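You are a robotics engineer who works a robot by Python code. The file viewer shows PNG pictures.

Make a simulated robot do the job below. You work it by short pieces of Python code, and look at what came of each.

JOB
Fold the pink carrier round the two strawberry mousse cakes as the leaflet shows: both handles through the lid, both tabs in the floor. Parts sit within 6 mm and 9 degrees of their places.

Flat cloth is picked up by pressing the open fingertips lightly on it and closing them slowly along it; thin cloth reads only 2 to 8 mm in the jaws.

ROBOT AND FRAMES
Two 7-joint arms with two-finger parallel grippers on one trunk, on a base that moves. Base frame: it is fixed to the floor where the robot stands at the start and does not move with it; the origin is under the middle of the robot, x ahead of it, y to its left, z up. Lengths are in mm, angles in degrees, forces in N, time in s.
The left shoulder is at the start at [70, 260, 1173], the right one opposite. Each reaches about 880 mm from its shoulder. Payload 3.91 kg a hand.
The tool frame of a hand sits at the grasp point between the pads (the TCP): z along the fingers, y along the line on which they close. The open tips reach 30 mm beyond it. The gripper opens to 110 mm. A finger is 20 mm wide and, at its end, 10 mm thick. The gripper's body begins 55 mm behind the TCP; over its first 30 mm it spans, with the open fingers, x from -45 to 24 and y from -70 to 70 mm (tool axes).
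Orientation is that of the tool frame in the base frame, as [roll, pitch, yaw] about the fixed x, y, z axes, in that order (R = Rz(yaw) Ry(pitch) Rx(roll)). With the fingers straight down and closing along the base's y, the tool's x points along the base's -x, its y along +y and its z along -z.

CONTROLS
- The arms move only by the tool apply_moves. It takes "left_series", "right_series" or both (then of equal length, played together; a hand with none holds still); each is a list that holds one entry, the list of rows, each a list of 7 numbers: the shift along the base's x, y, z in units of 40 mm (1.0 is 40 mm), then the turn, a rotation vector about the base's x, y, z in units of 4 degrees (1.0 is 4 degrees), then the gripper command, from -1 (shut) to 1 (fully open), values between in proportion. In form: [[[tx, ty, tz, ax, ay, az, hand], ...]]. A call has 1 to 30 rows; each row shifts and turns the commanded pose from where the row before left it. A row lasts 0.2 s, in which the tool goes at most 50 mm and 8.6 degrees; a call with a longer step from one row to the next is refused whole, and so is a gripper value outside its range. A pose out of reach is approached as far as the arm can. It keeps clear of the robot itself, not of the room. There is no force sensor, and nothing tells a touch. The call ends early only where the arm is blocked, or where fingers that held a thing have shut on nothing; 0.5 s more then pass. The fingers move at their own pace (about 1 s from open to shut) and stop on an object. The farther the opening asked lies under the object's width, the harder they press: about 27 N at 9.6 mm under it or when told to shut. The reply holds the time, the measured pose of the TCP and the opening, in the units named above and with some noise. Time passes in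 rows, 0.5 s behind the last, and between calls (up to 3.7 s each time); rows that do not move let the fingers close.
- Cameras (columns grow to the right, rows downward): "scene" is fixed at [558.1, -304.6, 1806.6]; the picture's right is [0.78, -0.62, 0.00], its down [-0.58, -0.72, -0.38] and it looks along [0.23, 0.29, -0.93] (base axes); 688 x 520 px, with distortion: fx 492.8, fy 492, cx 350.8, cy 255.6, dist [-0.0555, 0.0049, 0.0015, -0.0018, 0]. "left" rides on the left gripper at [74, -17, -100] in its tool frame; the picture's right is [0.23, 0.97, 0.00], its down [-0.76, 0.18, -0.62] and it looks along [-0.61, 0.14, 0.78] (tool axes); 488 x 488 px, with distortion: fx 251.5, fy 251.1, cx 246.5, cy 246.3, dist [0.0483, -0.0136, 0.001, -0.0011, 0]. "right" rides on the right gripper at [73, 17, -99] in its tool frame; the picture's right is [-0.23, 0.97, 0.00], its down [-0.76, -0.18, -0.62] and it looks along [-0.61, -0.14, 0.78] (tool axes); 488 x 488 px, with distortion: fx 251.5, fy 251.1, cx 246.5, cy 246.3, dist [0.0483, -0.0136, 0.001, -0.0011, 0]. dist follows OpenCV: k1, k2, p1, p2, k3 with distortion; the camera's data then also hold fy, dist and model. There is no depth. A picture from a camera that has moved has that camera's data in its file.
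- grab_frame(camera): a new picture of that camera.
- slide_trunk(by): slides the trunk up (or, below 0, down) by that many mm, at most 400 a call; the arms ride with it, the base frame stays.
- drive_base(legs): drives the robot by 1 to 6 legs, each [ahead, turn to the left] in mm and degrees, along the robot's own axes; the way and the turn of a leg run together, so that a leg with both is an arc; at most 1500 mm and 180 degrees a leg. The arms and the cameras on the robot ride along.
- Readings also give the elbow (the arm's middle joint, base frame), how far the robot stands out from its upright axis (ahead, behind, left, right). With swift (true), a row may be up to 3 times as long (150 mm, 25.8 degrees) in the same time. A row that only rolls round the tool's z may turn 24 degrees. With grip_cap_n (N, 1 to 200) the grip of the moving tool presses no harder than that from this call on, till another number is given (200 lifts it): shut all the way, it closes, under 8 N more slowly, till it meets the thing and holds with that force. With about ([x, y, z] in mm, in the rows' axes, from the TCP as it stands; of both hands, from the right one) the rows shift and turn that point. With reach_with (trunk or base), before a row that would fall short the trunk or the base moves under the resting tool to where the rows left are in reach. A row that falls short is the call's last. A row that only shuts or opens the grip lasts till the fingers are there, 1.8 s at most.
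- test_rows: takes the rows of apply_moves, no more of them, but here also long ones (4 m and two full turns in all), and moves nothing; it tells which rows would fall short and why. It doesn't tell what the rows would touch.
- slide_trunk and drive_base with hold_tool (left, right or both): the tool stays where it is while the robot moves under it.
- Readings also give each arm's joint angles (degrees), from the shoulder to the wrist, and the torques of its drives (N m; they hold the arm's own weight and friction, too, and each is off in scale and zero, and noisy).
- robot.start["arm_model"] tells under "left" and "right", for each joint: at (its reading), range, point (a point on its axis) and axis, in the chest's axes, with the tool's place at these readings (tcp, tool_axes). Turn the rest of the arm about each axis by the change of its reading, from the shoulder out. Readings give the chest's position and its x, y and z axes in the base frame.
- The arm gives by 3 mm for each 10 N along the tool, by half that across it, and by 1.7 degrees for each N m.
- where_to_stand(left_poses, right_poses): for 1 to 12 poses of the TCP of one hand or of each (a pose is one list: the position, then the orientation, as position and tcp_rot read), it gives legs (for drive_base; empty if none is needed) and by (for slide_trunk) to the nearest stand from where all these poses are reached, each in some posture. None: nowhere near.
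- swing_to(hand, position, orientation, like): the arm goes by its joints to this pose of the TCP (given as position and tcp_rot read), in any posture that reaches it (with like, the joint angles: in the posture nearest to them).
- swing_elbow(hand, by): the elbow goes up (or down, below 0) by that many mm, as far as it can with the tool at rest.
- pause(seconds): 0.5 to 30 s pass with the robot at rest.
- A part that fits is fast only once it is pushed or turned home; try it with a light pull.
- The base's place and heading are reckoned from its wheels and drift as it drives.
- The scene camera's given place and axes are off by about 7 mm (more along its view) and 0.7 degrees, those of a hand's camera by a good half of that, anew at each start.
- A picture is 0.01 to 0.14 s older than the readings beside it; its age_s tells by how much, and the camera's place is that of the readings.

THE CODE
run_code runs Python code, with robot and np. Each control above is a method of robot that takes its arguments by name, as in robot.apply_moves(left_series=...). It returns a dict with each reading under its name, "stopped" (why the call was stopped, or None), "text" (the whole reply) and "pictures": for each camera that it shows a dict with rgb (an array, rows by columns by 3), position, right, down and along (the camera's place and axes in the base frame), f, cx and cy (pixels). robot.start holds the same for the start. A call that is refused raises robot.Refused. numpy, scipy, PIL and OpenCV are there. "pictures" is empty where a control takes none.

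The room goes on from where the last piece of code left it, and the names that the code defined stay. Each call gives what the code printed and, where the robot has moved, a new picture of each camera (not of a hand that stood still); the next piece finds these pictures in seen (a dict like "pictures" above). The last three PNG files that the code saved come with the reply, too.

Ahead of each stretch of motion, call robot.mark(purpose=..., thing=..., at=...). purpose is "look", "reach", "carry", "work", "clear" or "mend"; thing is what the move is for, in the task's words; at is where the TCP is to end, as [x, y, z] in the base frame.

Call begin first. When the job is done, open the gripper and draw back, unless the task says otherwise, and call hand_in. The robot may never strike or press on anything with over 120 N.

Request:
begin()

```text
The code runs in /workdir/runs/start0.
time_s: 0.0
left_position: [580.9, 250.4, 1118.7]
left_tcp_rot: [-180.0, 0.0, 180.0]
left_finger_gap: 110.1
left_joint angles: [126.3, 21.9, -118.8, 79.5, -83.6, 35.2, 140.9]
left_joint torques: [21.97, -0.66, 6.05, -4.51, 0.19, -0.14, -0.05]
left_elbow: [368.3, 375.4, 1375.2]
right_position: [373.0, -101.7, 1156.0]
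right_tcp_rot: [180.0, 0.0, 180.0]
right_finger_gap: 109.9
right_joint angles: [128.5, 18.1, -84.7, 121.6, -83.6, 40.0, -162.4]
right_joint torques: [14.65, 0.7, 5.68, -4.32, 0.06, 0.12, 0.04]
right_elbow: [359.7, -346.6, 1408.6]
trunk travel left (down, up): [-683.0, 257.0]
robot x, y, heading: [-0.1, 3.0, -0.1]
stands out: [635.0, 284.0, 459.0, 412.0]
chest position: [1.0, -0.1, 1172.6]
chest axes: [[1.0, 0.0, -0.0002], [0.0, 1.0, 0.0], [0.0002, 0.0, 1.0]]
at 0 s; pictures: scene, right, left
```

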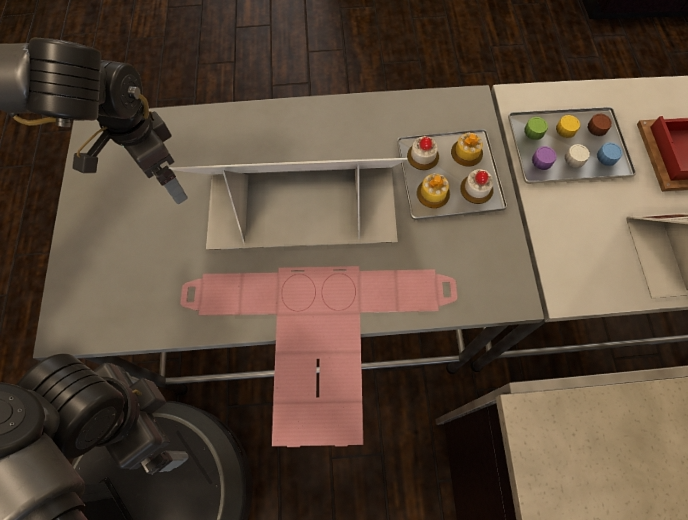

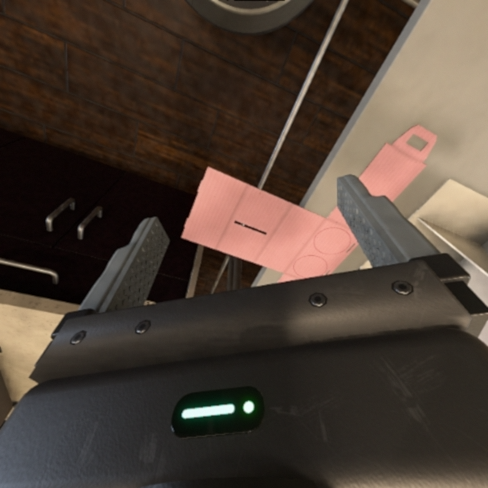

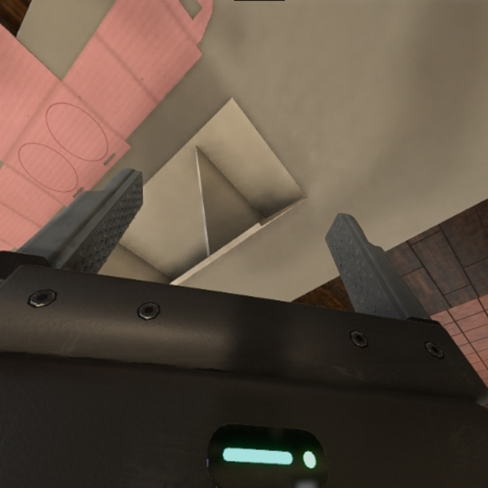

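```python
from PIL import Image
import cv2, json
print(robot.start.keys())
P=robot.start['pictures']
for k,v in P.items():
    print(k,{a:(b if a!='rgb' else b.shape) for a,b in v.items()})
print(robot.start['arm_model'])
print(robot.start['text'])
def save(rgb,name,box=None,s=3):
    im=Image.fromarray(np.asarray(rgb).astype(np.uint8))
    if box: im=im.crop(box)
    im=im.resize((int(im.width*s),int(im.height*s)),Image.BICUBIC); im.save(name)
save(P['scene']['rgb'],'a.png',(160,110,530,330),4)
save(P['scene']['rgb'],'b.png',(160,240,480,460),4)
save(P['left']['rgb'],'c.png',None,2.5)
```

```text
dict_keys(['stopped', 'text', 'time_s', 'left_position', 'left_tcp_rot', 'left_finger_gap', 'left_joint angles', 'left_joint torques', 'left_elbow', 'right_position', 'right_tcp_rot', 'right_finger_gap', 'right_joint angles', 'right_joint torques', 'right_elbow', 'trunk travel left (down, up)', 'robot x, y, heading', 'stands out', 'chest position', 'chest axes', 'pictures', 'arm_model'])
scene {'position': array([ 558.1, -304.6, 1806.6]), 'right': array([ 0.7821, -0.6231,  0.    ]), 'down': array([-0.5774, -0.7247, -0.3762]), 'along': array([ 0.2344,  0.2942, -0.9266]), 'f': 492.8, 'cx': 350.8, 'cy': 255.6, 'fy': 492.0, 'dist': array([-0.0555,  0.0049,  0.0015, -0.0018,  0.    ]), 'model': 'radial', 'age_s': 0.02, 'rgb': (520, 688, 3)}
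right {'position': array([ 299. ,  -84.1, 1256.1]), 'right': array([2.284e-01, 9.735e-01, 5.000e-04]), 'down': array([ 0.7615, -0.1789,  0.623 ]), 'along': array([ 0.6066, -0.1419, -0.7823]), 'f': 251.5, 'cx': 246.5, 'cy': 246.3, 'fy': 251.1, 'dist': array([ 0.0483, -0.0136,  0.001 , -0.0011,  0.    ]), 'model': 'radial', 'age_s': 0.02, 'rgb': (488, 488, 3)}
left {'position': array([ 507.4,  233.6, 1218.2]), 'right': array([-2.263e-01,  9.740e-01, -6.000e-04]), 'down': array([0.761 , 0.1772, 0.6241]), 'along': array([ 0.608 ,  0.1408, -0.7814]), 'f': 251.5, 'cx': 246.5, 'cy': 246.3, 'fy': 251.1, 'dist': array([ 0.0483, -0.0136,  0.001 , -0.0011,  0.    ]), 'model': 'radial', 'age_s': 0.046, 'rgb': (488, 488, 3)}
{'left': {'at': [126.35, 21.93, -118.8, 79.47, -83.65, 35.17, 140.88], 'range': [[-66.0, 170.0], [-23.0, 147.0], [-147.0, 147.0], [2.0, 144.0], [-84.0, 84.0], [-115.0, 115.0], [-172.0, 172.0]], 'point': [[69.8, 187.7, 0.1], [69.8, 260.1, 0.1], [154.6, 302.5, 62.5], [369.5, 376.2, 202.2], [546.2, 222.6, 199.1], [580.8, 250.8, 135.7], [580.8, 250.8, 80.7]], 'axis': [[0.0, -1.0, 0.0], [-0.5928, 0.0, 0.8054], [-0.7471, -0.3735, -0.5499], [0.3745, 0.4469, -0.8124], [-0.6341, -0.5158, -0.5761], [-0.6309, 0.7759, -0.0002], [-0.0002, 0.0001, 1.0]], 'slides': [False, False, False, False, False, False, False], 'tcp': [580.9, 250.8, -54.3], 'tool_axes': [[-1.0, 0.0, -0.0002], [0.0, 1.0, -0.0001], [0.0002, -0.0001, -1.0]]}, 'right': {'at': [128.5, 18.12, -84.71, 121.62, -83.65, 39.99, -162.38], 'range': [[-66.0, 170.0], [-23.0, 147.0], [-147.0, 147.0], [2.0, 144.0], [-84.0, 84.0], [-115.0, 115.0], [-172.0, 172.0]], 'point': [[69.8, -187.8, 0.1], [69.8, -260.2, 0.1], [154.2, -295.5, 67.3], [356.9, -348.5, 232.2], [325.6, -116.5, 232.5], [373.1, -101.4, 173.1], [373.1, -101.4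, 118.1]], 'axis': [[0.0, -1.0, 0.0], [0.6227, 0.0, -0.7825], [0.7437, -0.311, 0.5918], [-0.6425, -0.0877, 0.7613], [0.7302, 0.2314, 0.6429], [-0.3022, 0.9532, 0.0001], [0.0002, 0.0002, -1.0]], 'slides': [False, False, False, False, False, False, False], 'tcp': [373.2, -101.4, -16.9], 'tool_axes': [[-1.0, 0.0005, -0.0002], [0.0005, 1.0, 0.0002], [0.0002, 0.0002, -1.0]]}}
time_s: 0.0
left_position: [580.9, 250.4, 1118.7]
left_tcp_rot: [-180.0, 0.0, 180.0]
left_finger_gap: 110.1
left_joint angles: [126.3, 21.9, -118.8, 79.5, -83.6, 35.2, 140.9]
left_joint torques: [21.97, -0.66, 6.05, -4.51, 0.19, -0.14, -0.05]
left_elbow: [368.3, 375.4, 1375.2]
right_position: [373.0, -101.7, 1156.0]
right_tcp_rot: [180.0, 0.0, 180.0]
right_finger_gap: 109.9
right_joint angles: [128.5, 18.1, -84.7, 121.6, -83.6, 40.0, -162.4]
right_joint torques: [14.65, 0.7, 5.68, -4.32, 0.06, 0.12, 0.04]
right_elbow: [359.7, -346.6, 1408.6]
trunk travel left (down, up): [-683.0, 257.0]
robot x, y, heading: [-0.1, 3.0, -0.1]
stands out: [635.0, 284.0, 459.0, 412.0]
chest position: [1.0, -0.1, 1172.6]
chest axes: [[1.0, 0.0, -0.0002], [0.0, 1.0, 0.0], [0.0002, 0.0, 1.0]]
at 0 s; pictures: a.png, b.png, c.png
```

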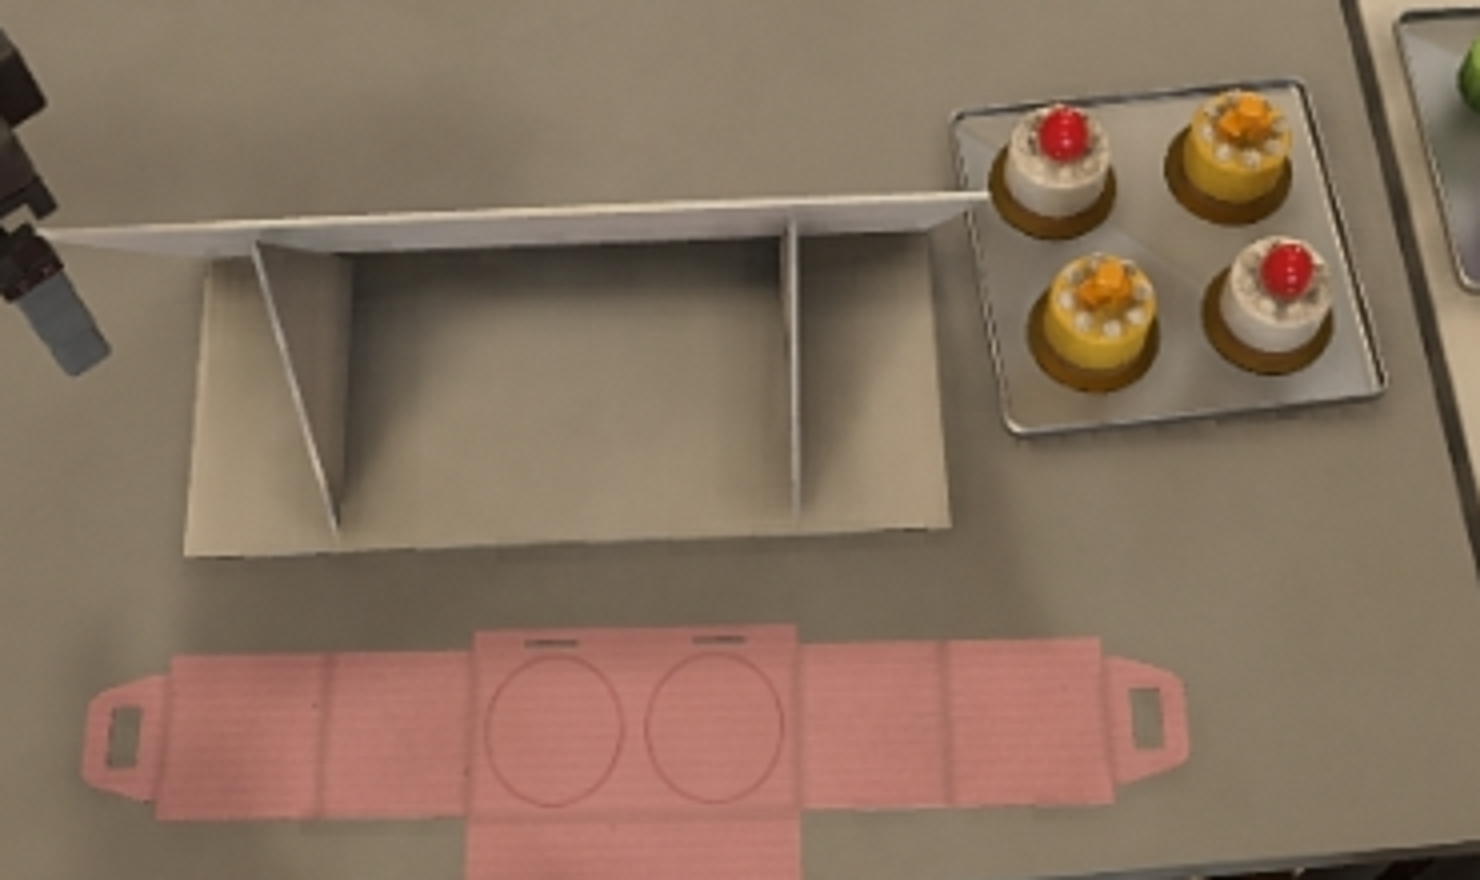

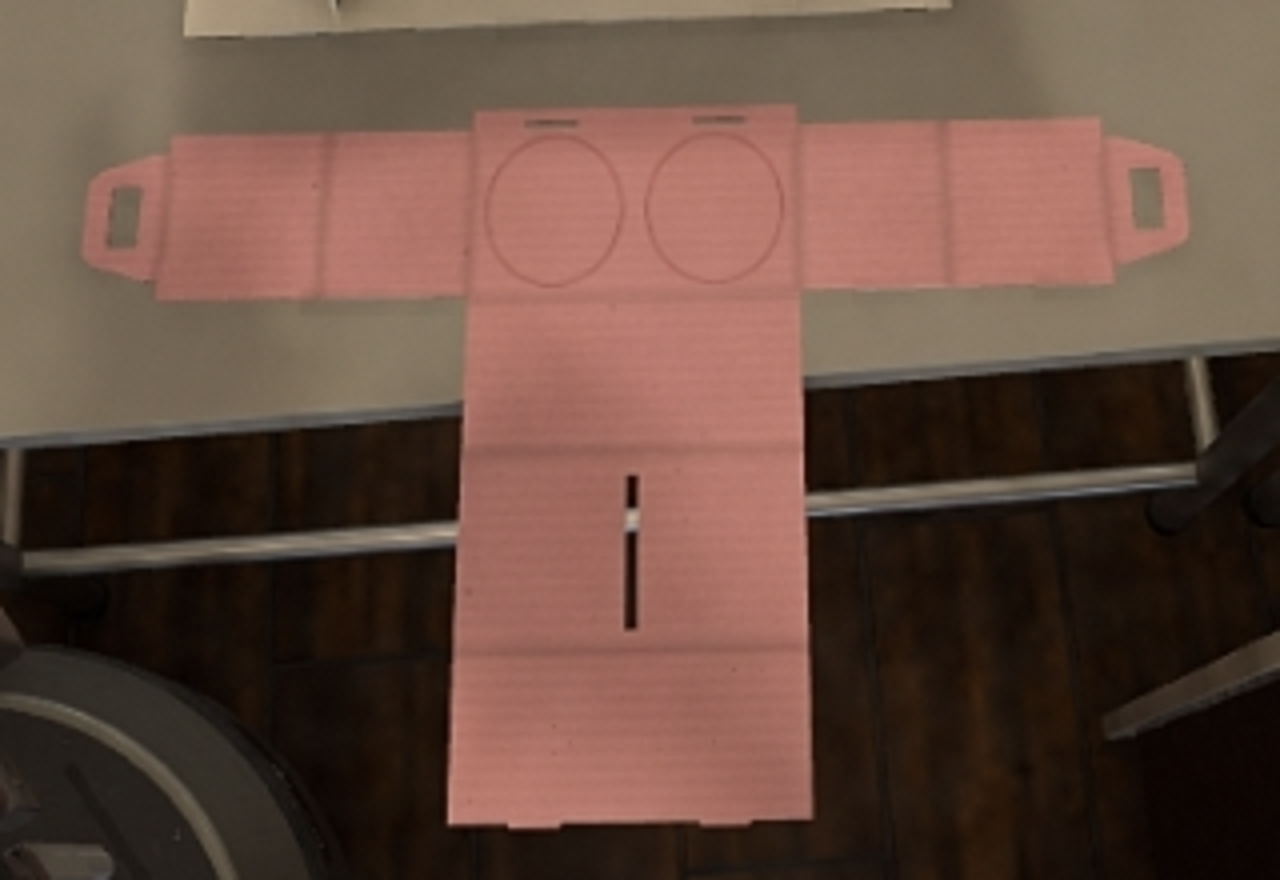

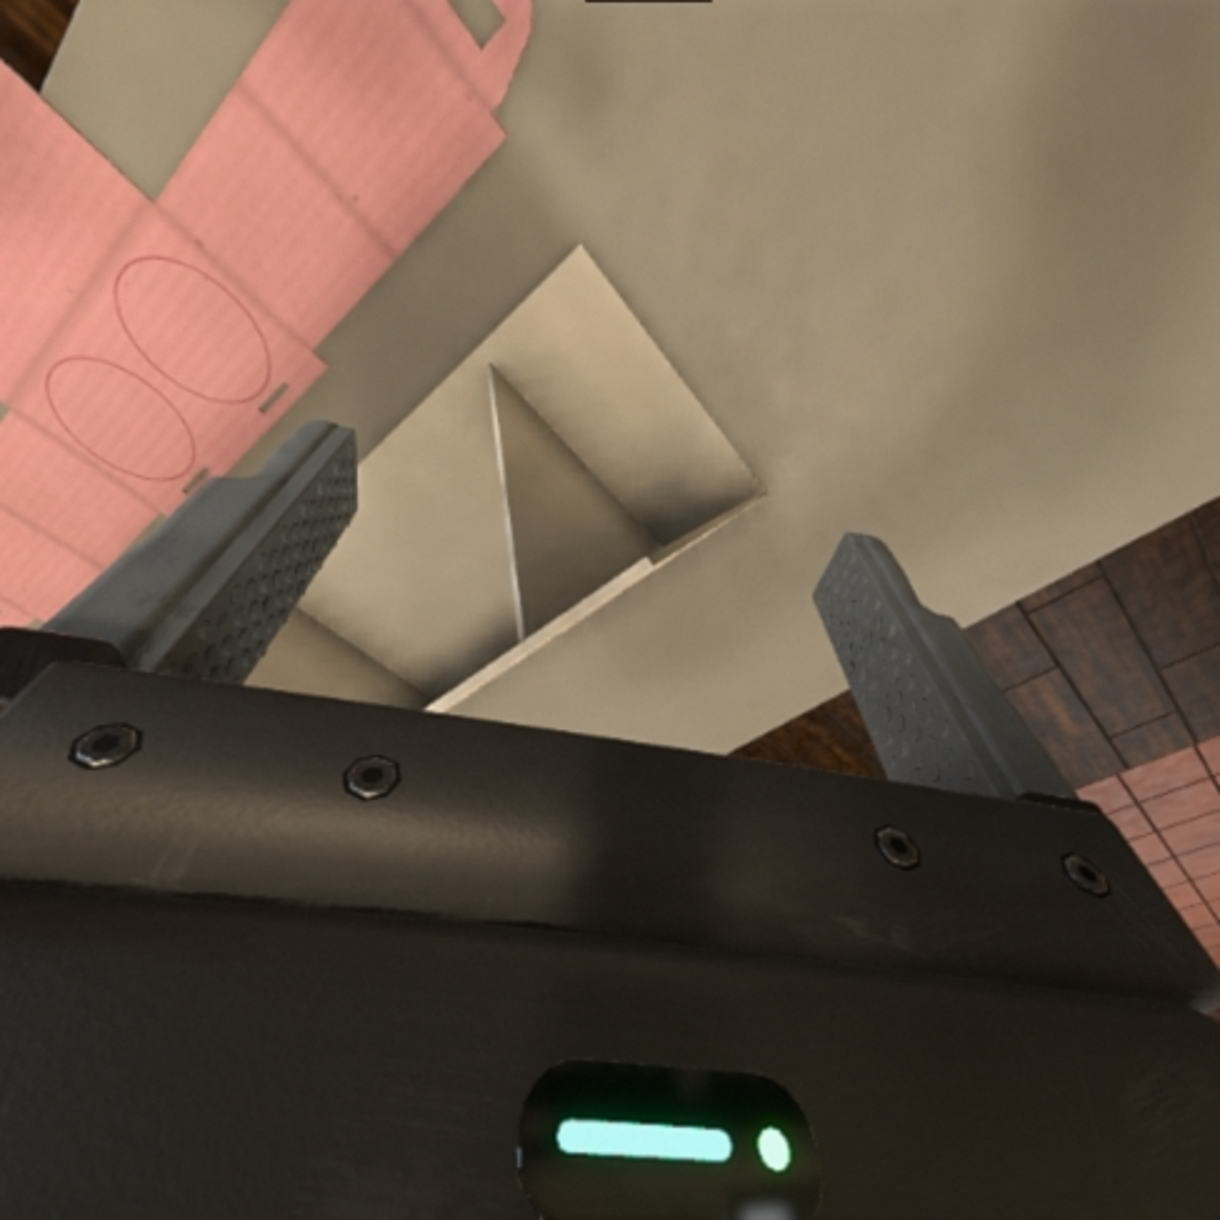

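```python
from scipy.spatial.transform import Rotation as Rot
from scipy.optimize import least_squares
def Kof(c): return np.array([[c['f'],0,c['cx']],[0,c.get('fy',c['f']),c['cy']],[0,0,1.]])
def ray(c,uv):
    p=cv2.undistortPoints(np.array([[uv]],float),Kof(c),np.array(c['dist'],float))[0,0]
    d=p[0]*np.array(c['right'])+p[1]*np.array(c['down'])+np.array(c['along'])
    return np.array(c['position'],float),d/np.linalg.norm(d)
def onz(c,uv,z):
    o,d=ray(c,uv); return o+d*(z-o[2])/d[2]
def proj(c,X):
    X=np.atleast_2d(np.array(X,float))
    R=np.array([c['right'],c['down'],c['along']],float)
    Y=(X-np.array(c['position']))@R.T
    return cv2.projectPoints(Y,np.zeros(3),np.zeros(3),Kof(c),np.array(c['dist'],float))[0][:,0]
def tri(obs):
    A=np.zeros((3,3));b=np.zeros(3);rs=[ray(c,uv) for c,uv in obs]
    for o,d in rs:
        M=np.eye(3)-np.outer(d,d);A+=M;b+=M@o
    X=np.linalg.solve(A,b)
    return X,[round(float(np.linalg.norm(np.cross(X-o,d))),1) for o,d in rs]
np.set_printoptions(precision=1,suppress=True,linewidth=160)
S0,L0,R0=P['scene'],P['left'],P['right']
def B(x,y): return (160+x/4-.375,240+y/4-.375)
def A_(x,y): return (160+x/4-.375,110+y/4-.375)
def C(x,y): return (x/2.5-.3,y/2.5-.3)
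print('floor corner',tri([(S0,B(475,111)),(L0,C(327,367))]))
print('wing corner',tri([(S0,B(173,137)),(L0,C(506,136))]))
print('slot',tri([(S0,B(552,123)),(L0,C(273,398))]))
print('inner corner',tri([(S0,B(468,298)),(L0,C(157,201))]))
print('stand corner',tri([(S0,A_(185,555)),(L0,C(581,244))]))
print('lid end',tri([(S0,B(448,824)),(R0,(208,167))]),tri([(S0,B(813,820)),(R0,(181.5,237))]))
save(R0['rgb'],'c.png',(160,100,488,300),4)
save(S0['rgb'],'a.png',(500,60,688,330),4)
```

```text
floor corner (array([670.5,  87. , 812.5]), [0.2, 0.2])
wing corner (array([533.5, 180.7, 803.1]), [0.5, 0.5])
slot (array([697.9,  54.2, 815.2]), [0.5, 0.5])
inner corner (array([605.7,   4.8, 809.4]), [1.5, 1.5])
stand corner (array([571. , 227.3, 804.1]), [0.4, 0.4])
lid end (array([ 451.2, -195.7,  801.6]), [3.8, 3.8]) (array([ 588.8, -303.5,  803.7]), [3.3, 3.3])
at 0 s; pictures: c.png, a.png
```

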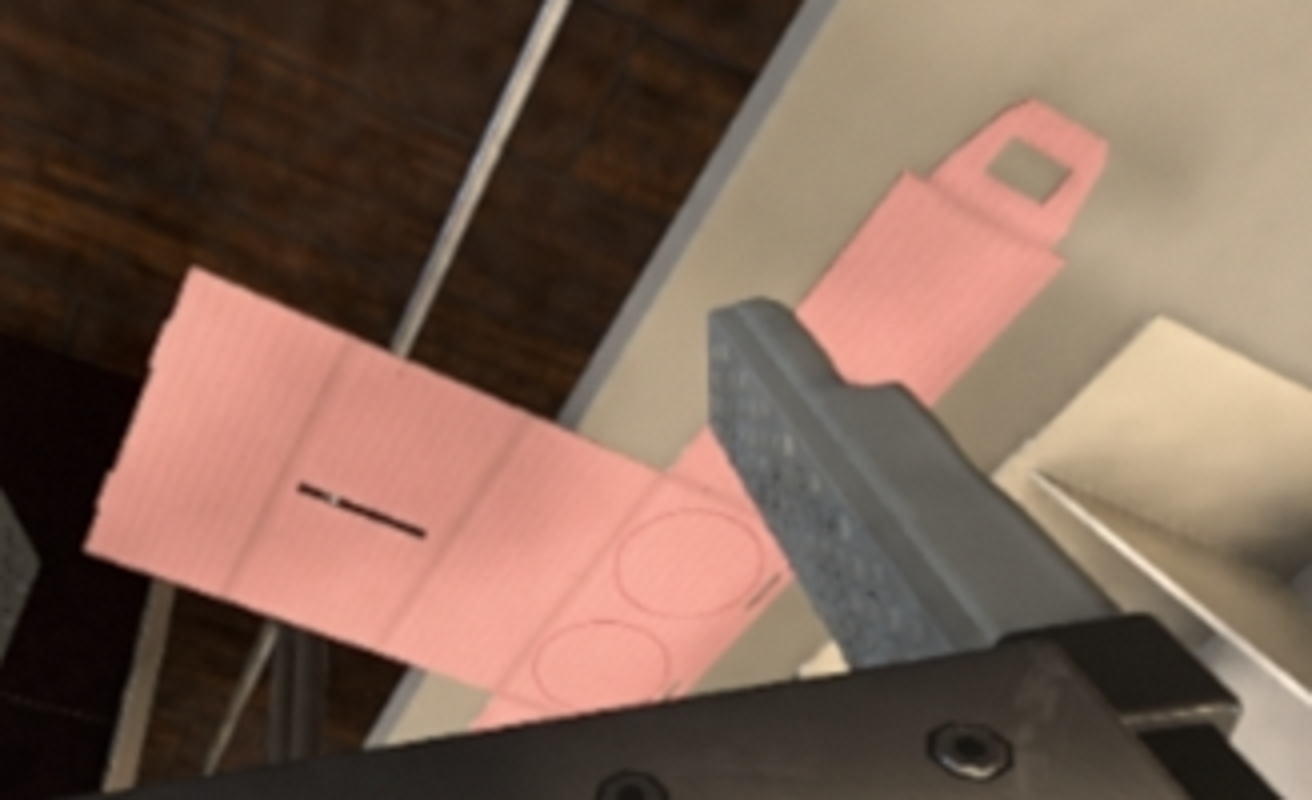

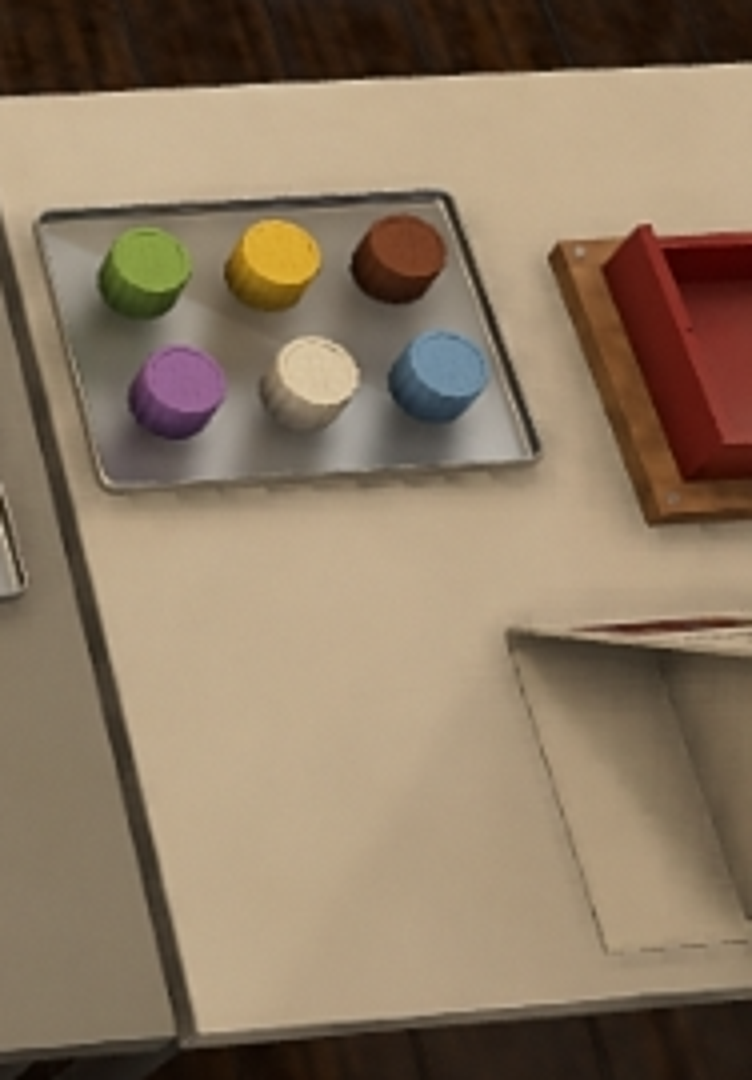

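```python
Z=805
pts={'floorFL':B(475,111),'floorFR':B(797,104),'floorBL':B(468,298),'floorBR':B(801,291),
'wLf':B(173,137),'wLb':B(156,299),'wL1f':B(330,134),'wL1b':B(318,298),'wL0f':B(473,131),'hLf':B(90,180),'hLb':B(82,260),
'wRf':B(1101,117),'wRb':B(1115,283),'wR1f':B(943,121),'wR1b':B(952,287),'wR0f':B(798,124),'hRf':B(1185,158),'hRb':B(1190,239),
'b1L':B(461,450),'b1R':B(805,446),'b2L':B(453,653),'b2R':B(809,650),'eL':B(448,824),'eR':B(813,820),'slit0':B(632,475),'slit1':B(630,630),
's1a':B(525,124),'s1b':B(579,123),'s2a':B(692,120),'s2b':B(746,119),'t1a':B(508,829),'t1b':B(562,828),'t2a':B(698,826),'t2b':B(752,825),
'c1':B(554,211),'c2':B(715,207),
'st1':A_(185,555),'st2':A_(951,527),'st3':A_(932,232),'st4':A_(208,262),
'tray1':A_(950,115),'tray2':A_(1303,78),'tray3':A_(1388,392),'tray4':A_(1010,435),'cakeA':A_(1052,188),'cakeB':A_(1268,318),
'tab1':(34,358),'tab2':(545,319),'tab3':(491,85),'tab4':(80,110)}
W={k:onz(S0,v,Z) for k,v in pts.items()}
u=W['wRb']+W['wRf']-W['wLb']-W['wLf'];u/=np.linalg.norm(u);v=np.cross([0,0,1],u)
O=(W['floorFL']+W['floorFR']+W['floorBL']+W['floorBR'])/4
print(O,u*100,v*100,np.degrees(np.arctan2(v[1],v[0])))
for k in W: print(k,W[k],np.array([(W[k]-O)@u,(W[k]-O)@v]))
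for n,p in [('robot',np.zeros(3))]+[('counter',onz(S0,q,z)) for q in [(497,395),(437,420),(688,368)] for z in (800,900)]: print(n,p,np.array([(p-O)@u,(p-O)@v]))
print(tri([(S0,A_(45,233)),(L0,C(648,560))]))
```

```text
[708.8  -4.6 805. ] [ 79.5 -60.7   0. ] [60.7 79.5 -0. ] 52.612825044033066
floorFL [671.2  89.9 805. ] [-87.3  52.2]
floorFR [810.5 -16.  805. ] [87.7 52.7]
floorBL [607.5   6.6 805. ] [-87.4 -52.6]
floorBR [746.2 -99.1 805. ] [ 87.  -52.3]
wLf [534.  179.9 805. ] [-250.9   40.5]
wLb [478.5 108.3 805. ] [-251.6  -50.2]
wL1f [601.9 128.  805. ] [-165.5   40.5]
wL1b [545.8  55.6 805. ] [-166.1  -51.2]
wL0f [663.6  81.1 805. ] [-88.   40.6]
hLf [485.6 186.9 805. ] [-293.7   16.7]
hLb [458.8 151.  805. ] [-293.2  -28.1]
wRf [ 935.1 -124.9  805. ] [252.8  41.8]
wRb [ 878.1 -198.9  805. ] [252.4 -51.6]
wR1f [866.3 -73.  805. ] [166.6  41.3]
wR1b [ 809.5 -146.8  805. ] [166.3 -51.8]
wR0f [803.7 -25.4 805. ] [87.9 41.1]
hRf [ 954.8 -170.9  805. ] [296.3  17.3]
hRb [ 925.6 -205.9  805. ] [294.5 -28.3]
b1L [558.3 -56.4 805. ] [ -88.1 -132.5]
b1R [ 696.6 -163.8  805. ] [  86.9 -133.9]
b2L [ 497.1 -135.8  805. ] [ -88.6 -232.8]
b2R [ 634.8 -243.5  805. ] [  86.2 -234.7]
eL [ 449.2 -199.2  805. ] [ -88.2 -312.2]
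eR [ 586.7 -306.1  805. ] [  86.  -313.7]
slit0 [ 618.8 -120.7  805. ] [  -1.1 -146.9]
slit1 [ 571.9 -181.   805. ] [  -1.7 -223.3]
s1a [688.   66.8 805. ] [-59.9  44.1]
s1b [711.2  49.  805. ] [-30.7  44.1]
s2a [760.2  12.3 805. ] [30.5 44.6]
s2b [783.4  -5.5 805. ] [59.8 44.6]
t1a [ 470.4 -218.8  805. ] [ -59.5 -314.9]
t1b [ 490.8 -234.4  805. ] [ -33.7 -314.9]
t2a [ 542.1 -274.   805. ] [  31.1 -315.2]
t2b [ 562.6 -289.7  805. ] [  56.9 -315.3]
c1 [671.   17.1 805. ] [-43.2  -5.7]
c2 [739.4 -34.5 805. ] [42.5 -5.2]
st1 [571.4 227.  805. ] [-249.9  100.6]
st2 [913.7 -24.3 805. ] [174.7 108.8]
st3 [1029.8  128.1  805. ] [174.5 300.4]
st4 [682.7 379.2 805. ] [-253.9  289.1]
tray1 [1092.9  184.9  805. ] [190.  383.8]
tray2 [1283.5   70.6  805. ] [410.9 408.7]
tray3 [1166.7 -116.7  805. ] [431.9 189. ]
tray4 [977.1  -1.9 805. ] [211.5 165.1]
cakeA [1106.6  106.9  805. ] [248.3 330.1]
cakeB [1146.2  -38.4  805. ] [368.  238.7]
tab1 [158.4 242.4 805. ] [-587.4 -138. ]
tab2 [1041.8 -354.3  805. ] [476.9 -75.6]
tab3 [1394.6  161.   805. ] [444.3 548. ]
tab4 [522.4 758.7 805. ] [-611.7  493.3]
robot [0. 0. 0.] [-566.  -426.7]
counter [ 853.9 -401.7  800. ] [ 356.4 -227.4]
counter [ 824.5 -392.1  900. ] [ 327.2 -237.6]
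counter [ 728.4 -361.6  800. ] [ 232.3 -271.7]
counter [ 711.5 -355.9  900. ] [ 215.4 -277.5]
counter [1204.6 -618.8  800. ] [ 766.8 -186.9]
counter [1140.4 -587.5  900. ] [ 696.8 -201.1]
(array([ 603.4,  264.1, 1062.7]), [2.3, 2.3])
at 0 s; pictures: none, as the robot has not moved
```

```python
AM=robot.start['arm_model']
def fk(h,q,full=False):
    m=AM[h];R=np.eye(3);t=np.zeros(3);ps=[];ax=[]
    for i in range(7):
        p=np.array(m['point'][i]);a=np.array(m['axis'][i]);a=a/np.linalg.norm(a)
        ps.append(R@p+t);ax.append(R@a)
        Ri=cv2.Rodrigues(a*np.radians(q[i]-m['at'][i]))[0]
        t=R@(p-Ri@p)+t;R=R@Ri
    T=R@np.array(m['tcp'])+t;RT=R@np.array(m['tool_axes']).T
    return (T,RT,np.array(ps),np.array(ax)) if full else (T,RT)
def ik(h,p,R,q0,it=80):
    lo,hi=np.array(AM[h]['range']).T;q=np.clip(np.array(q0,float),lo+1,hi-1)
    for k in range(it):
        T,RT,ps,ax=fk(h,q,True)
        e=np.r_[p-T,200*Rot.from_matrix(R@RT.T).as_rotvec()]
        if np.linalg.norm(e)<.3:break
        J=np.vstack([np.cross(ax,T-ps).T,200*ax.T]);act=np.ones(7)
        for _ in range(3):
            Ja=J*act;dq=np.degrees(Ja.T@np.linalg.solve(Ja@Ja.T+100*np.eye(6),e))
            dq*=min(1,15/np.abs(dq).max())
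            bad=((q<=lo+1.01)&(dq<0))|((q>=hi-1.01)&(dq>0))
            if not bad.any():break
            act[bad]=0
        q=np.clip(q+dq,lo+1,hi-1)
    return q,np.linalg.norm(e)
for e in (2,10,20,30,45,60,80,120,144):
    q=list(AM['left']['at']);q[3]=e;ps=fk('left',q,True)[2];print(e,np.linalg.norm(ps[5]-ps[1]))
def Wp(a,b,z): return np.array([*(O[:2]+a*u[:2]+b*v[:2]),Z+z])
def Cp(p): p=np.array(p,float);return np.array([(p-O)@u,(p-O)@v,p[2]-Z])
def Fm(): return np.array([u,v,[0,0,1.]]).T
def Rt(zdir,xdir):
    z=np.array(zdir,float);z/=np.linalg.norm(z);x=np.array(xdir,float);x=x-z*(x@z);x/=np.linalg.norm(x)
    return Fm()@np.array([x,np.cross(z,x),z]).T
def rpy(R): return Rot.from_matrix(R).as_euler('xyz',degrees=True)
def Rof(r): return Rot.from_euler('xyz',r,degrees=True).as_matrix()
def pose(p,R): return [float(x) for x in (*p,*rpy(R))]
for q,z in [((437,420),0),((510,385),900),((245,490),250),((200,410),250),((170,380),200),((455,358),200),((450,368),0),((163,385),0)]: print(q,z,Cp(onz(S0,q,z)),onz(S0,q,z))
for q,z in [((0,130),0),((190,190),0),((0,290),900),((60,310),900)]: print('R',q,z,Cp(onz(R0,q,z)))
Rd=Rt([0,0,-1],[0,-1,0]);Rtl=Rt([0,.5,-.87],[0,1,0])
print(robot.where_to_stand(right_poses=[pose(Wp(248,330,45),Rd),pose(Wp(368,239,45),Rd),pose(Wp(-43,-5,45),Rd)]))
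print(robot.where_to_stand(right_poses=[pose(Wp(248,330,45),Rtl),pose(Wp(368,239,45),Rtl),pose(Wp(-43,-5,45),Rtl)]))
save(S0['rgb'],'a.png',(0,320,344,520),4)
save(S0['rgb'],'b.png',(390,120,520,225),9)
```

```text
2 624.7530736142583
10 626.9094867764401
20 625.5807091846323
30 619.7936247367517
45 602.8799961816837
60 576.4140186561449
80 527.2744156905616
120 389.9945590836942
144 292.81880843025095
(437, 420) 0 [ 367.3 -225.5 -805. ] [ 863.7 -406.9    0. ]
(510, 385) 900 [ 353.1 -220.7   95. ] [ 855.4 -394.4  900. ]
(245, 490) 250 [-244.4 -423.  -555. ] [ 257.8 -192.3  250. ]
(200, 410) 250 [-394.  -196.8 -555. ] [276.2  78.2 250. ]
(170, 380) 200 [-514.1  -98.1 -605. ] [240.8 229.6 200. ]
(455, 358) 200 [ 408.1  -45.2 -605. ] [1005.6 -288.3  200. ]
(450, 368) 0 [ 429.4  -45.6 -805. ] [1022.3 -301.6    0. ]
(163, 385) 0 [-609.5  -86.7 -805. ] [171.9 296.5   0. ]
R (0, 130) 0 [  474.3 -1197.4  -805. ]
R (190, 190) 0 [ 404.6 -338.9 -805. ]
R (0, 290) 900 [ 286.6 -602.4   95. ]
R (60, 310) 900 [ 311.6 -495.6   95. ]
{'stopped': None, 'text': 'legs: [[0.0, -33.7], [540.8, 0.0], [0.0, 123.7]]\nby: 0.0', 'legs': [[0.0, -33.7], [540.8, 0.0], [0.0, 123.7]], 'by': 0.0, 'pictures': {}}
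{'stopped': None, 'text': 'legs: [[0.0, -33.7], [540.8, 0.0], [0.0, 93.7]]\nby: 0.0', 'legs': [[0.0, -33.7], [540.8, 0.0], [0.0, 93.7]], 'by': 0.0, 'pictures': {}}
at 0 s; pictures: scene, a.png, b.png
```

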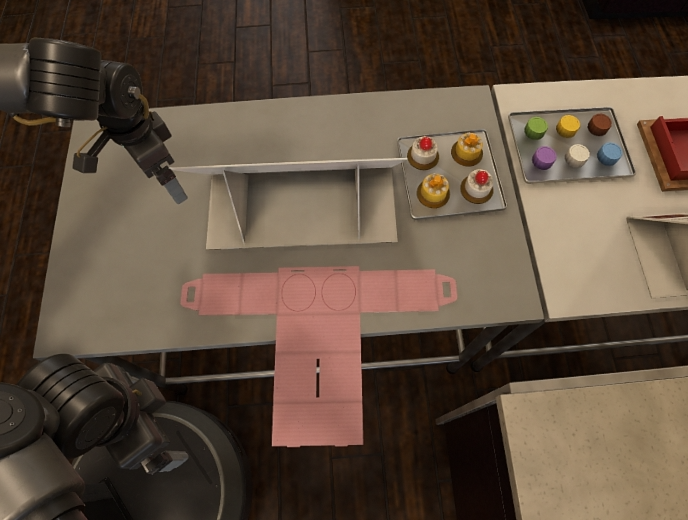

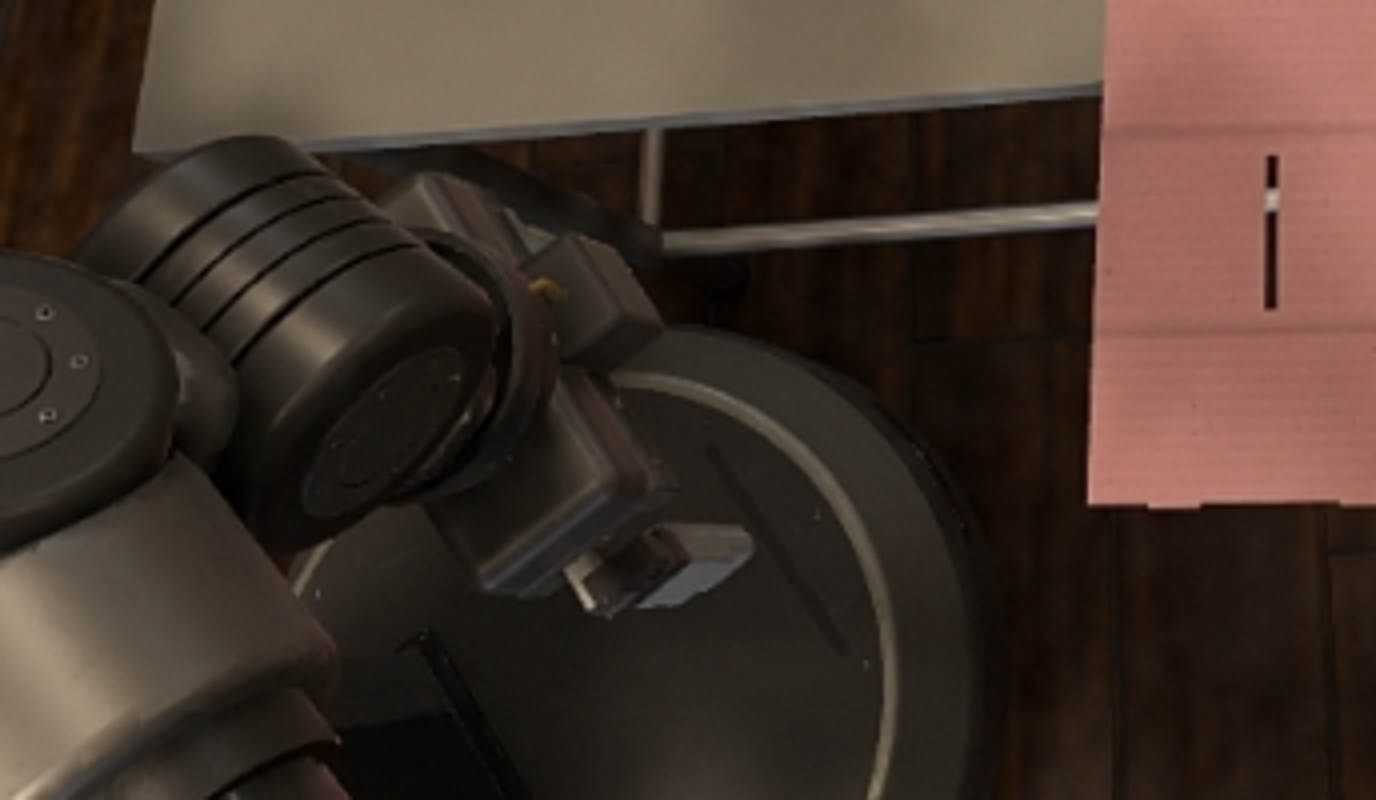

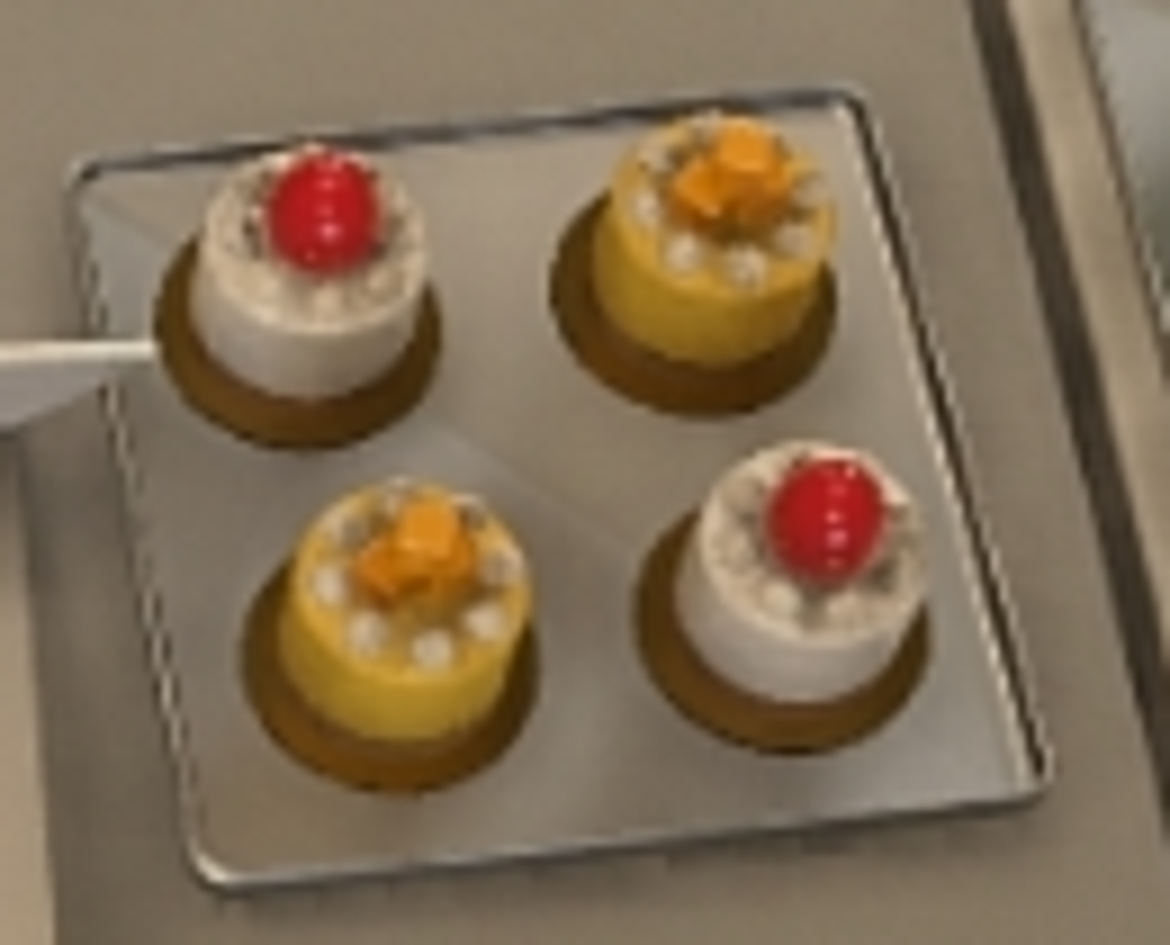

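```python
def show(r,keys=None):
    for k in ['stopped','time_s','robot x, y, heading','chest position','trunk travel left (down, up)']:
        if k in r: print(k,r[k],end='; ')
    print()
    for h in ('left','right'):
        R=Fm().T@Rof(r[h+'_tcp_rot'])
        print(h,'C',Cp(r[h+'_position']),'z',np.round(R[:,2],3).tolist(),'x',np.round(R[:,0],3).tolist(),'gap',r[h+'_finger_gap'],'\n   q',r[h+'_joint angles'],'tq',r[h+'_joint torques'],'elb',Cp(r[h+'_elbow']))
a=np.radians(-37.3);Rz=np.array([[np.cos(a),-np.sin(a)],[np.sin(a),np.cos(a)]])
e=Rz@np.array([581+285,250])
robot.mark(purpose='reach',thing='pink carrier',at=[float(e[0]),float(e[1]),1119.])
last=robot.drive_base(legs=[[0,-37.3],[285,0]])
show(last);print(last['text'])
```

```text
stopped None; time_s 4.2; robot x, y, heading [223.3, -170.4, -38.3]; chest position [221.7, -175.3, 1171.8]; trunk travel left (down, up) [-683.0, 257.0]; 
left C [ 299.8 -189.8  313. ] z [-0.002, 0.0, -1.0] x [-1.0, 0.016, 0.002] gap 110.1 
   q [126.3, 21.9, -118.7, 79.5, -83.7, 35.2, 140.9] tq [22.63, -0.77, 5.9, -5.24, 0.06, 0.0, -0.21] elb [ 91.3 -60.6 568.5]
right C [  88.2 -537.3  350.9] z [-0.002, 0.0, -1.0] x [-1.0, 0.016, 0.002] gap 109.9 
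   q [128.5, 18.1, -84.7, 121.6, -83.7, 40.0, -162.4] tq [14.78, 0.57, 5.72, -4.52, 0.03, 0.23, 0.0] elb [  65.4 -785.1  597.3]
time_s: 4.2
left_position: [831.8, -337.5, 1118.0]
left_tcp_rot: [-180.0, -0.1, 141.7]
left_finger_gap: 110.1
left_joint angles: [126.3, 21.9, -118.7, 79.5, -83.7, 35.2, 140.9]
left_joint torques: [22.63, -0.77, 5.9, -5.24, 0.06, 0.0, -0.21]
left_elbow: [744.6, -108.2, 1373.5]
right_position: [452.7, -485.1, 1155.9]
right_tcp_rot: [-180.0, -0.1, 141.7]
right_finger_gap: 109.9
right_joint angles: [128.5, 18.1, -84.7, 121.6, -83.7, 40.0, -162.4]
right_joint torques: [14.78, 0.57, 5.72, -4.52, 0.03, 0.23, 0.0]
right_elbow: [284.1, -668.2, 1402.3]
trunk travel left (down, up): [-683.0, 257.0]
robot x, y, heading: [223.3, -170.4, -38.3]
stands out: [636.0, 284.0, 459.0, 412.0]
chest position: [221.7, -175.3, 1171.8]
chest axes: [[0.7845, -0.6201, -0.0014], [0.6201, 0.7845, 0.0], [0.0011, -0.0009, 1.0]]
at 4 s; pictures: scene, right, left
```

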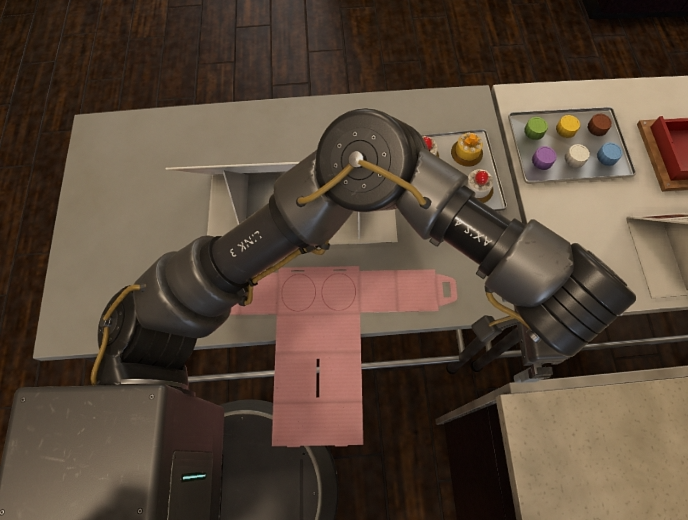

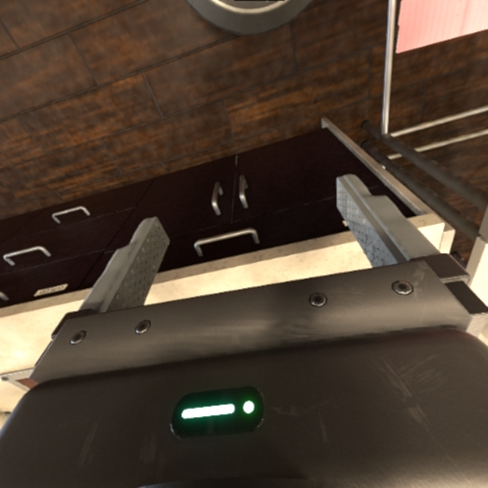

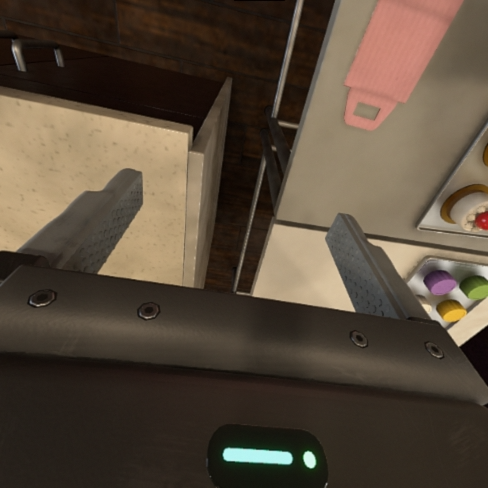

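```python
S1,L1,R1=seen['scene'],seen['left'],seen['right']
print('counter corner',[ (Cp(x[0]),x[1]) for x in [tri([(S1,(497,395)),(L1,(188,131))]),tri([(S1,(437,420)),(L1,(231,77)),(R1,(323,119))])]])
for z in (1250,1300,1350): print(z,[Cp(onz(S1,q,z)) for q in [(14,388),(167,387)]])
for z in (900,950,1000,1050): print(z,Cp(onz(S1,(223,405),z)))
print('column',[onz(S0,(106,479),z) for z in (200,300,400)])
CMD={}
def sync(r,hs=('left','right')):
    for h in hs: CMD[h]=[np.array(r[h+'_position'],float),Rof(r[h+'_tcp_rot']),CMD[h][2] if h in CMD else 110.]
sync(last)
def mkrows(h,seq):
    p,R,g=CMD[h];rows=[]
    for P_,R_,g_ in seq:
        rows.append([float(x) for x in (*((P_-p)/40),*(Rot.from_matrix(R_@R.T).as_rotvec(degrees=True)/4),np.clip(g_/55-1,-1,1))]);p,R=P_,R_
    return rows
def seg(a,b,n=None,vmax=40,wmax=7.5,rv=None):
    rv=Rot.from_matrix(b[1]@a[1].T).as_rotvec() if rv is None else rv
    if n is None: n=int(max(1,np.ceil(np.linalg.norm(b[0]-a[0])/vmax),np.ceil(np.degrees(np.linalg.norm(rv))/wmax)))
    return [[a[0]+(b[0]-a[0])*t,Rot.from_rotvec(rv*t).as_matrix()@a[1],a[2]+(b[2]-a[2])*t] for t in np.arange(1,n+1)/n]
def path(h,wps,n=None,vmax=42,wmax=7.5,sm=.25,start=None):
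    # smooth path through (near) waypoints, eased at both ends
    a=start or CMD[h];fine=[a]
    for b in wps: fine+=seg(a,b,None,vmax/20,wmax/20);a=b
    Pp=np.array([f[0] for f in fine]);Q=Rot.from_matrix(np.array([f[1] for f in fine])).as_quat();G=np.array([f[2] for f in fine],float)
    for i in range(1,len(Q)):
        if Q[i]@Q[i-1]<0:Q[i]*=-1
    X=np.c_[Pp,Q,G];k=int(min(len(X)//3,sm*80))
    if k>0:
        Xe=np.vstack([2*X[0]-X[k:0:-1],X,2*X[-1]-X[-2:-k-2:-1]]);w=np.hanning(2*k+3)[1:-1];w/=w.sum()
        X=np.array([np.convolve(Xe[:,j],w,'valid') for j in range(8)]).T
    if n is None: n=int(np.ceil((len(X)-1)/20))+1
    w=np.ones(n)
    if n>2:w[0]=w[-1]=.5
    s=np.cumsum(w)/w.sum()*(len(X)-1)
    Y=np.array([np.interp(s,np.arange(len(X)),X[:,j]) for j in range(8)]).T
    return [[y[:3],Rot.from_quat(y[3:7]).as_matrix(),float(y[7])] for y in Y]
def go(left=None,right=None,test=False,**kw):
    global last
    seqs={h:s for h,s in (('left',left),('right',right)) if s}
    n=max(len(s) for s in seqs.values())
    seqs={h:s+[s[-1]]*(n-len(s)) for h,s in seqs.items()}
    if test:
        idx=np.unique(np.linspace(0,n-1,min(n,30)).round().astype(int))
        r=robot.test_rows(**{h+'_series':[mkrows(h,[s[i] for i in idx])] for h,s in seqs.items()});print(n,'rows:',r['text']);return r
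    for i in range(0,n,30):
        r=robot.apply_moves(**{h+'_series':[mkrows(h,s[i:i+30])] for h,s in seqs.items()},**kw);last=r
        for h,s in seqs.items(): CMD[h]=list(s[i:i+30][-1])
        if r['stopped']: print('STOPPED',r['text']);break
    for h in seqs: print(h,'err',Fm().T@(np.array(r[h+'_position'])-CMD[h][0]),Fm().T@Rot.from_matrix(Rof(r[h+'_tcp_rot'])@CMD[h][1].T).as_rotvec(degrees=True))
    return r
def Rzc(a): return Rot.from_euler('z',a,degrees=True).as_matrix()
t=np.radians(27)
Rlook=Rt([0,-np.sin(t),-np.cos(t)],[0,1,0])@Rzc(13)
print('cam right',Fm().T@Rlook@np.array([.23,.97,0])*100)
plook=Wp(-45,325,275)
print('cam',Cp(plook+Rlook@np.array([74,-17,-100])),'wrist',Cp(plook-190*Rlook[:,2]))
sq=path('left',[[Wp(170,130,350),Rt([0,-.1,-1],[-.7,.7,0]),110],[Wp(30,270,320),Rt([0,-.35,-1],[-.1,1,0]),110],[plook,Rlook,110]])
go(left=sq,test=True)
```

```text
counter corner [(array([ 302.2, -245. ,  167.4]), [3.6, 3.6]), (array([ 357.5, -238.9, -815.6]), [18.0, 13.6, 9.9])]
1250 [array([-315. , -256.9,  445. ]), array([-139.9, -257.1,  445. ])]
1300 [array([-281.1, -263.4,  495. ]), array([-121.8, -263.6,  495. ])]
1350 [array([-247.2, -270. ,  545. ]), array([-103.6, -270.2,  545. ])]
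900 [-163.1 -244.2   95. ]
950 [-150.6 -248.9  145. ]
1000 [-138.2 -253.7  195. ]
1050 [-125.8 -258.4  245. ]
column [array([-69. ,  95.5, 200. ]), array([-30. ,  70.6, 300. ]), array([  9.1,  45.7, 400. ])]
cam right [99.7  0.5 -0.3]
cam [-44.9 438.1 329.6] wrist [-45.  411.3 444.3]
18 rows: left hand would fall short: row 8, 9, 10, 11, 12, 13, 14, 15, 16, 17, 18 (row 8: joint 3, 5 at its end (1 is at the shoulder); short by 37.0 mm and 5.0 degrees; another posture of the arm reaches the last pose; with reach_with the robot looks for a place from which the rows are in reach)
at 4 s; pictures: scene
```

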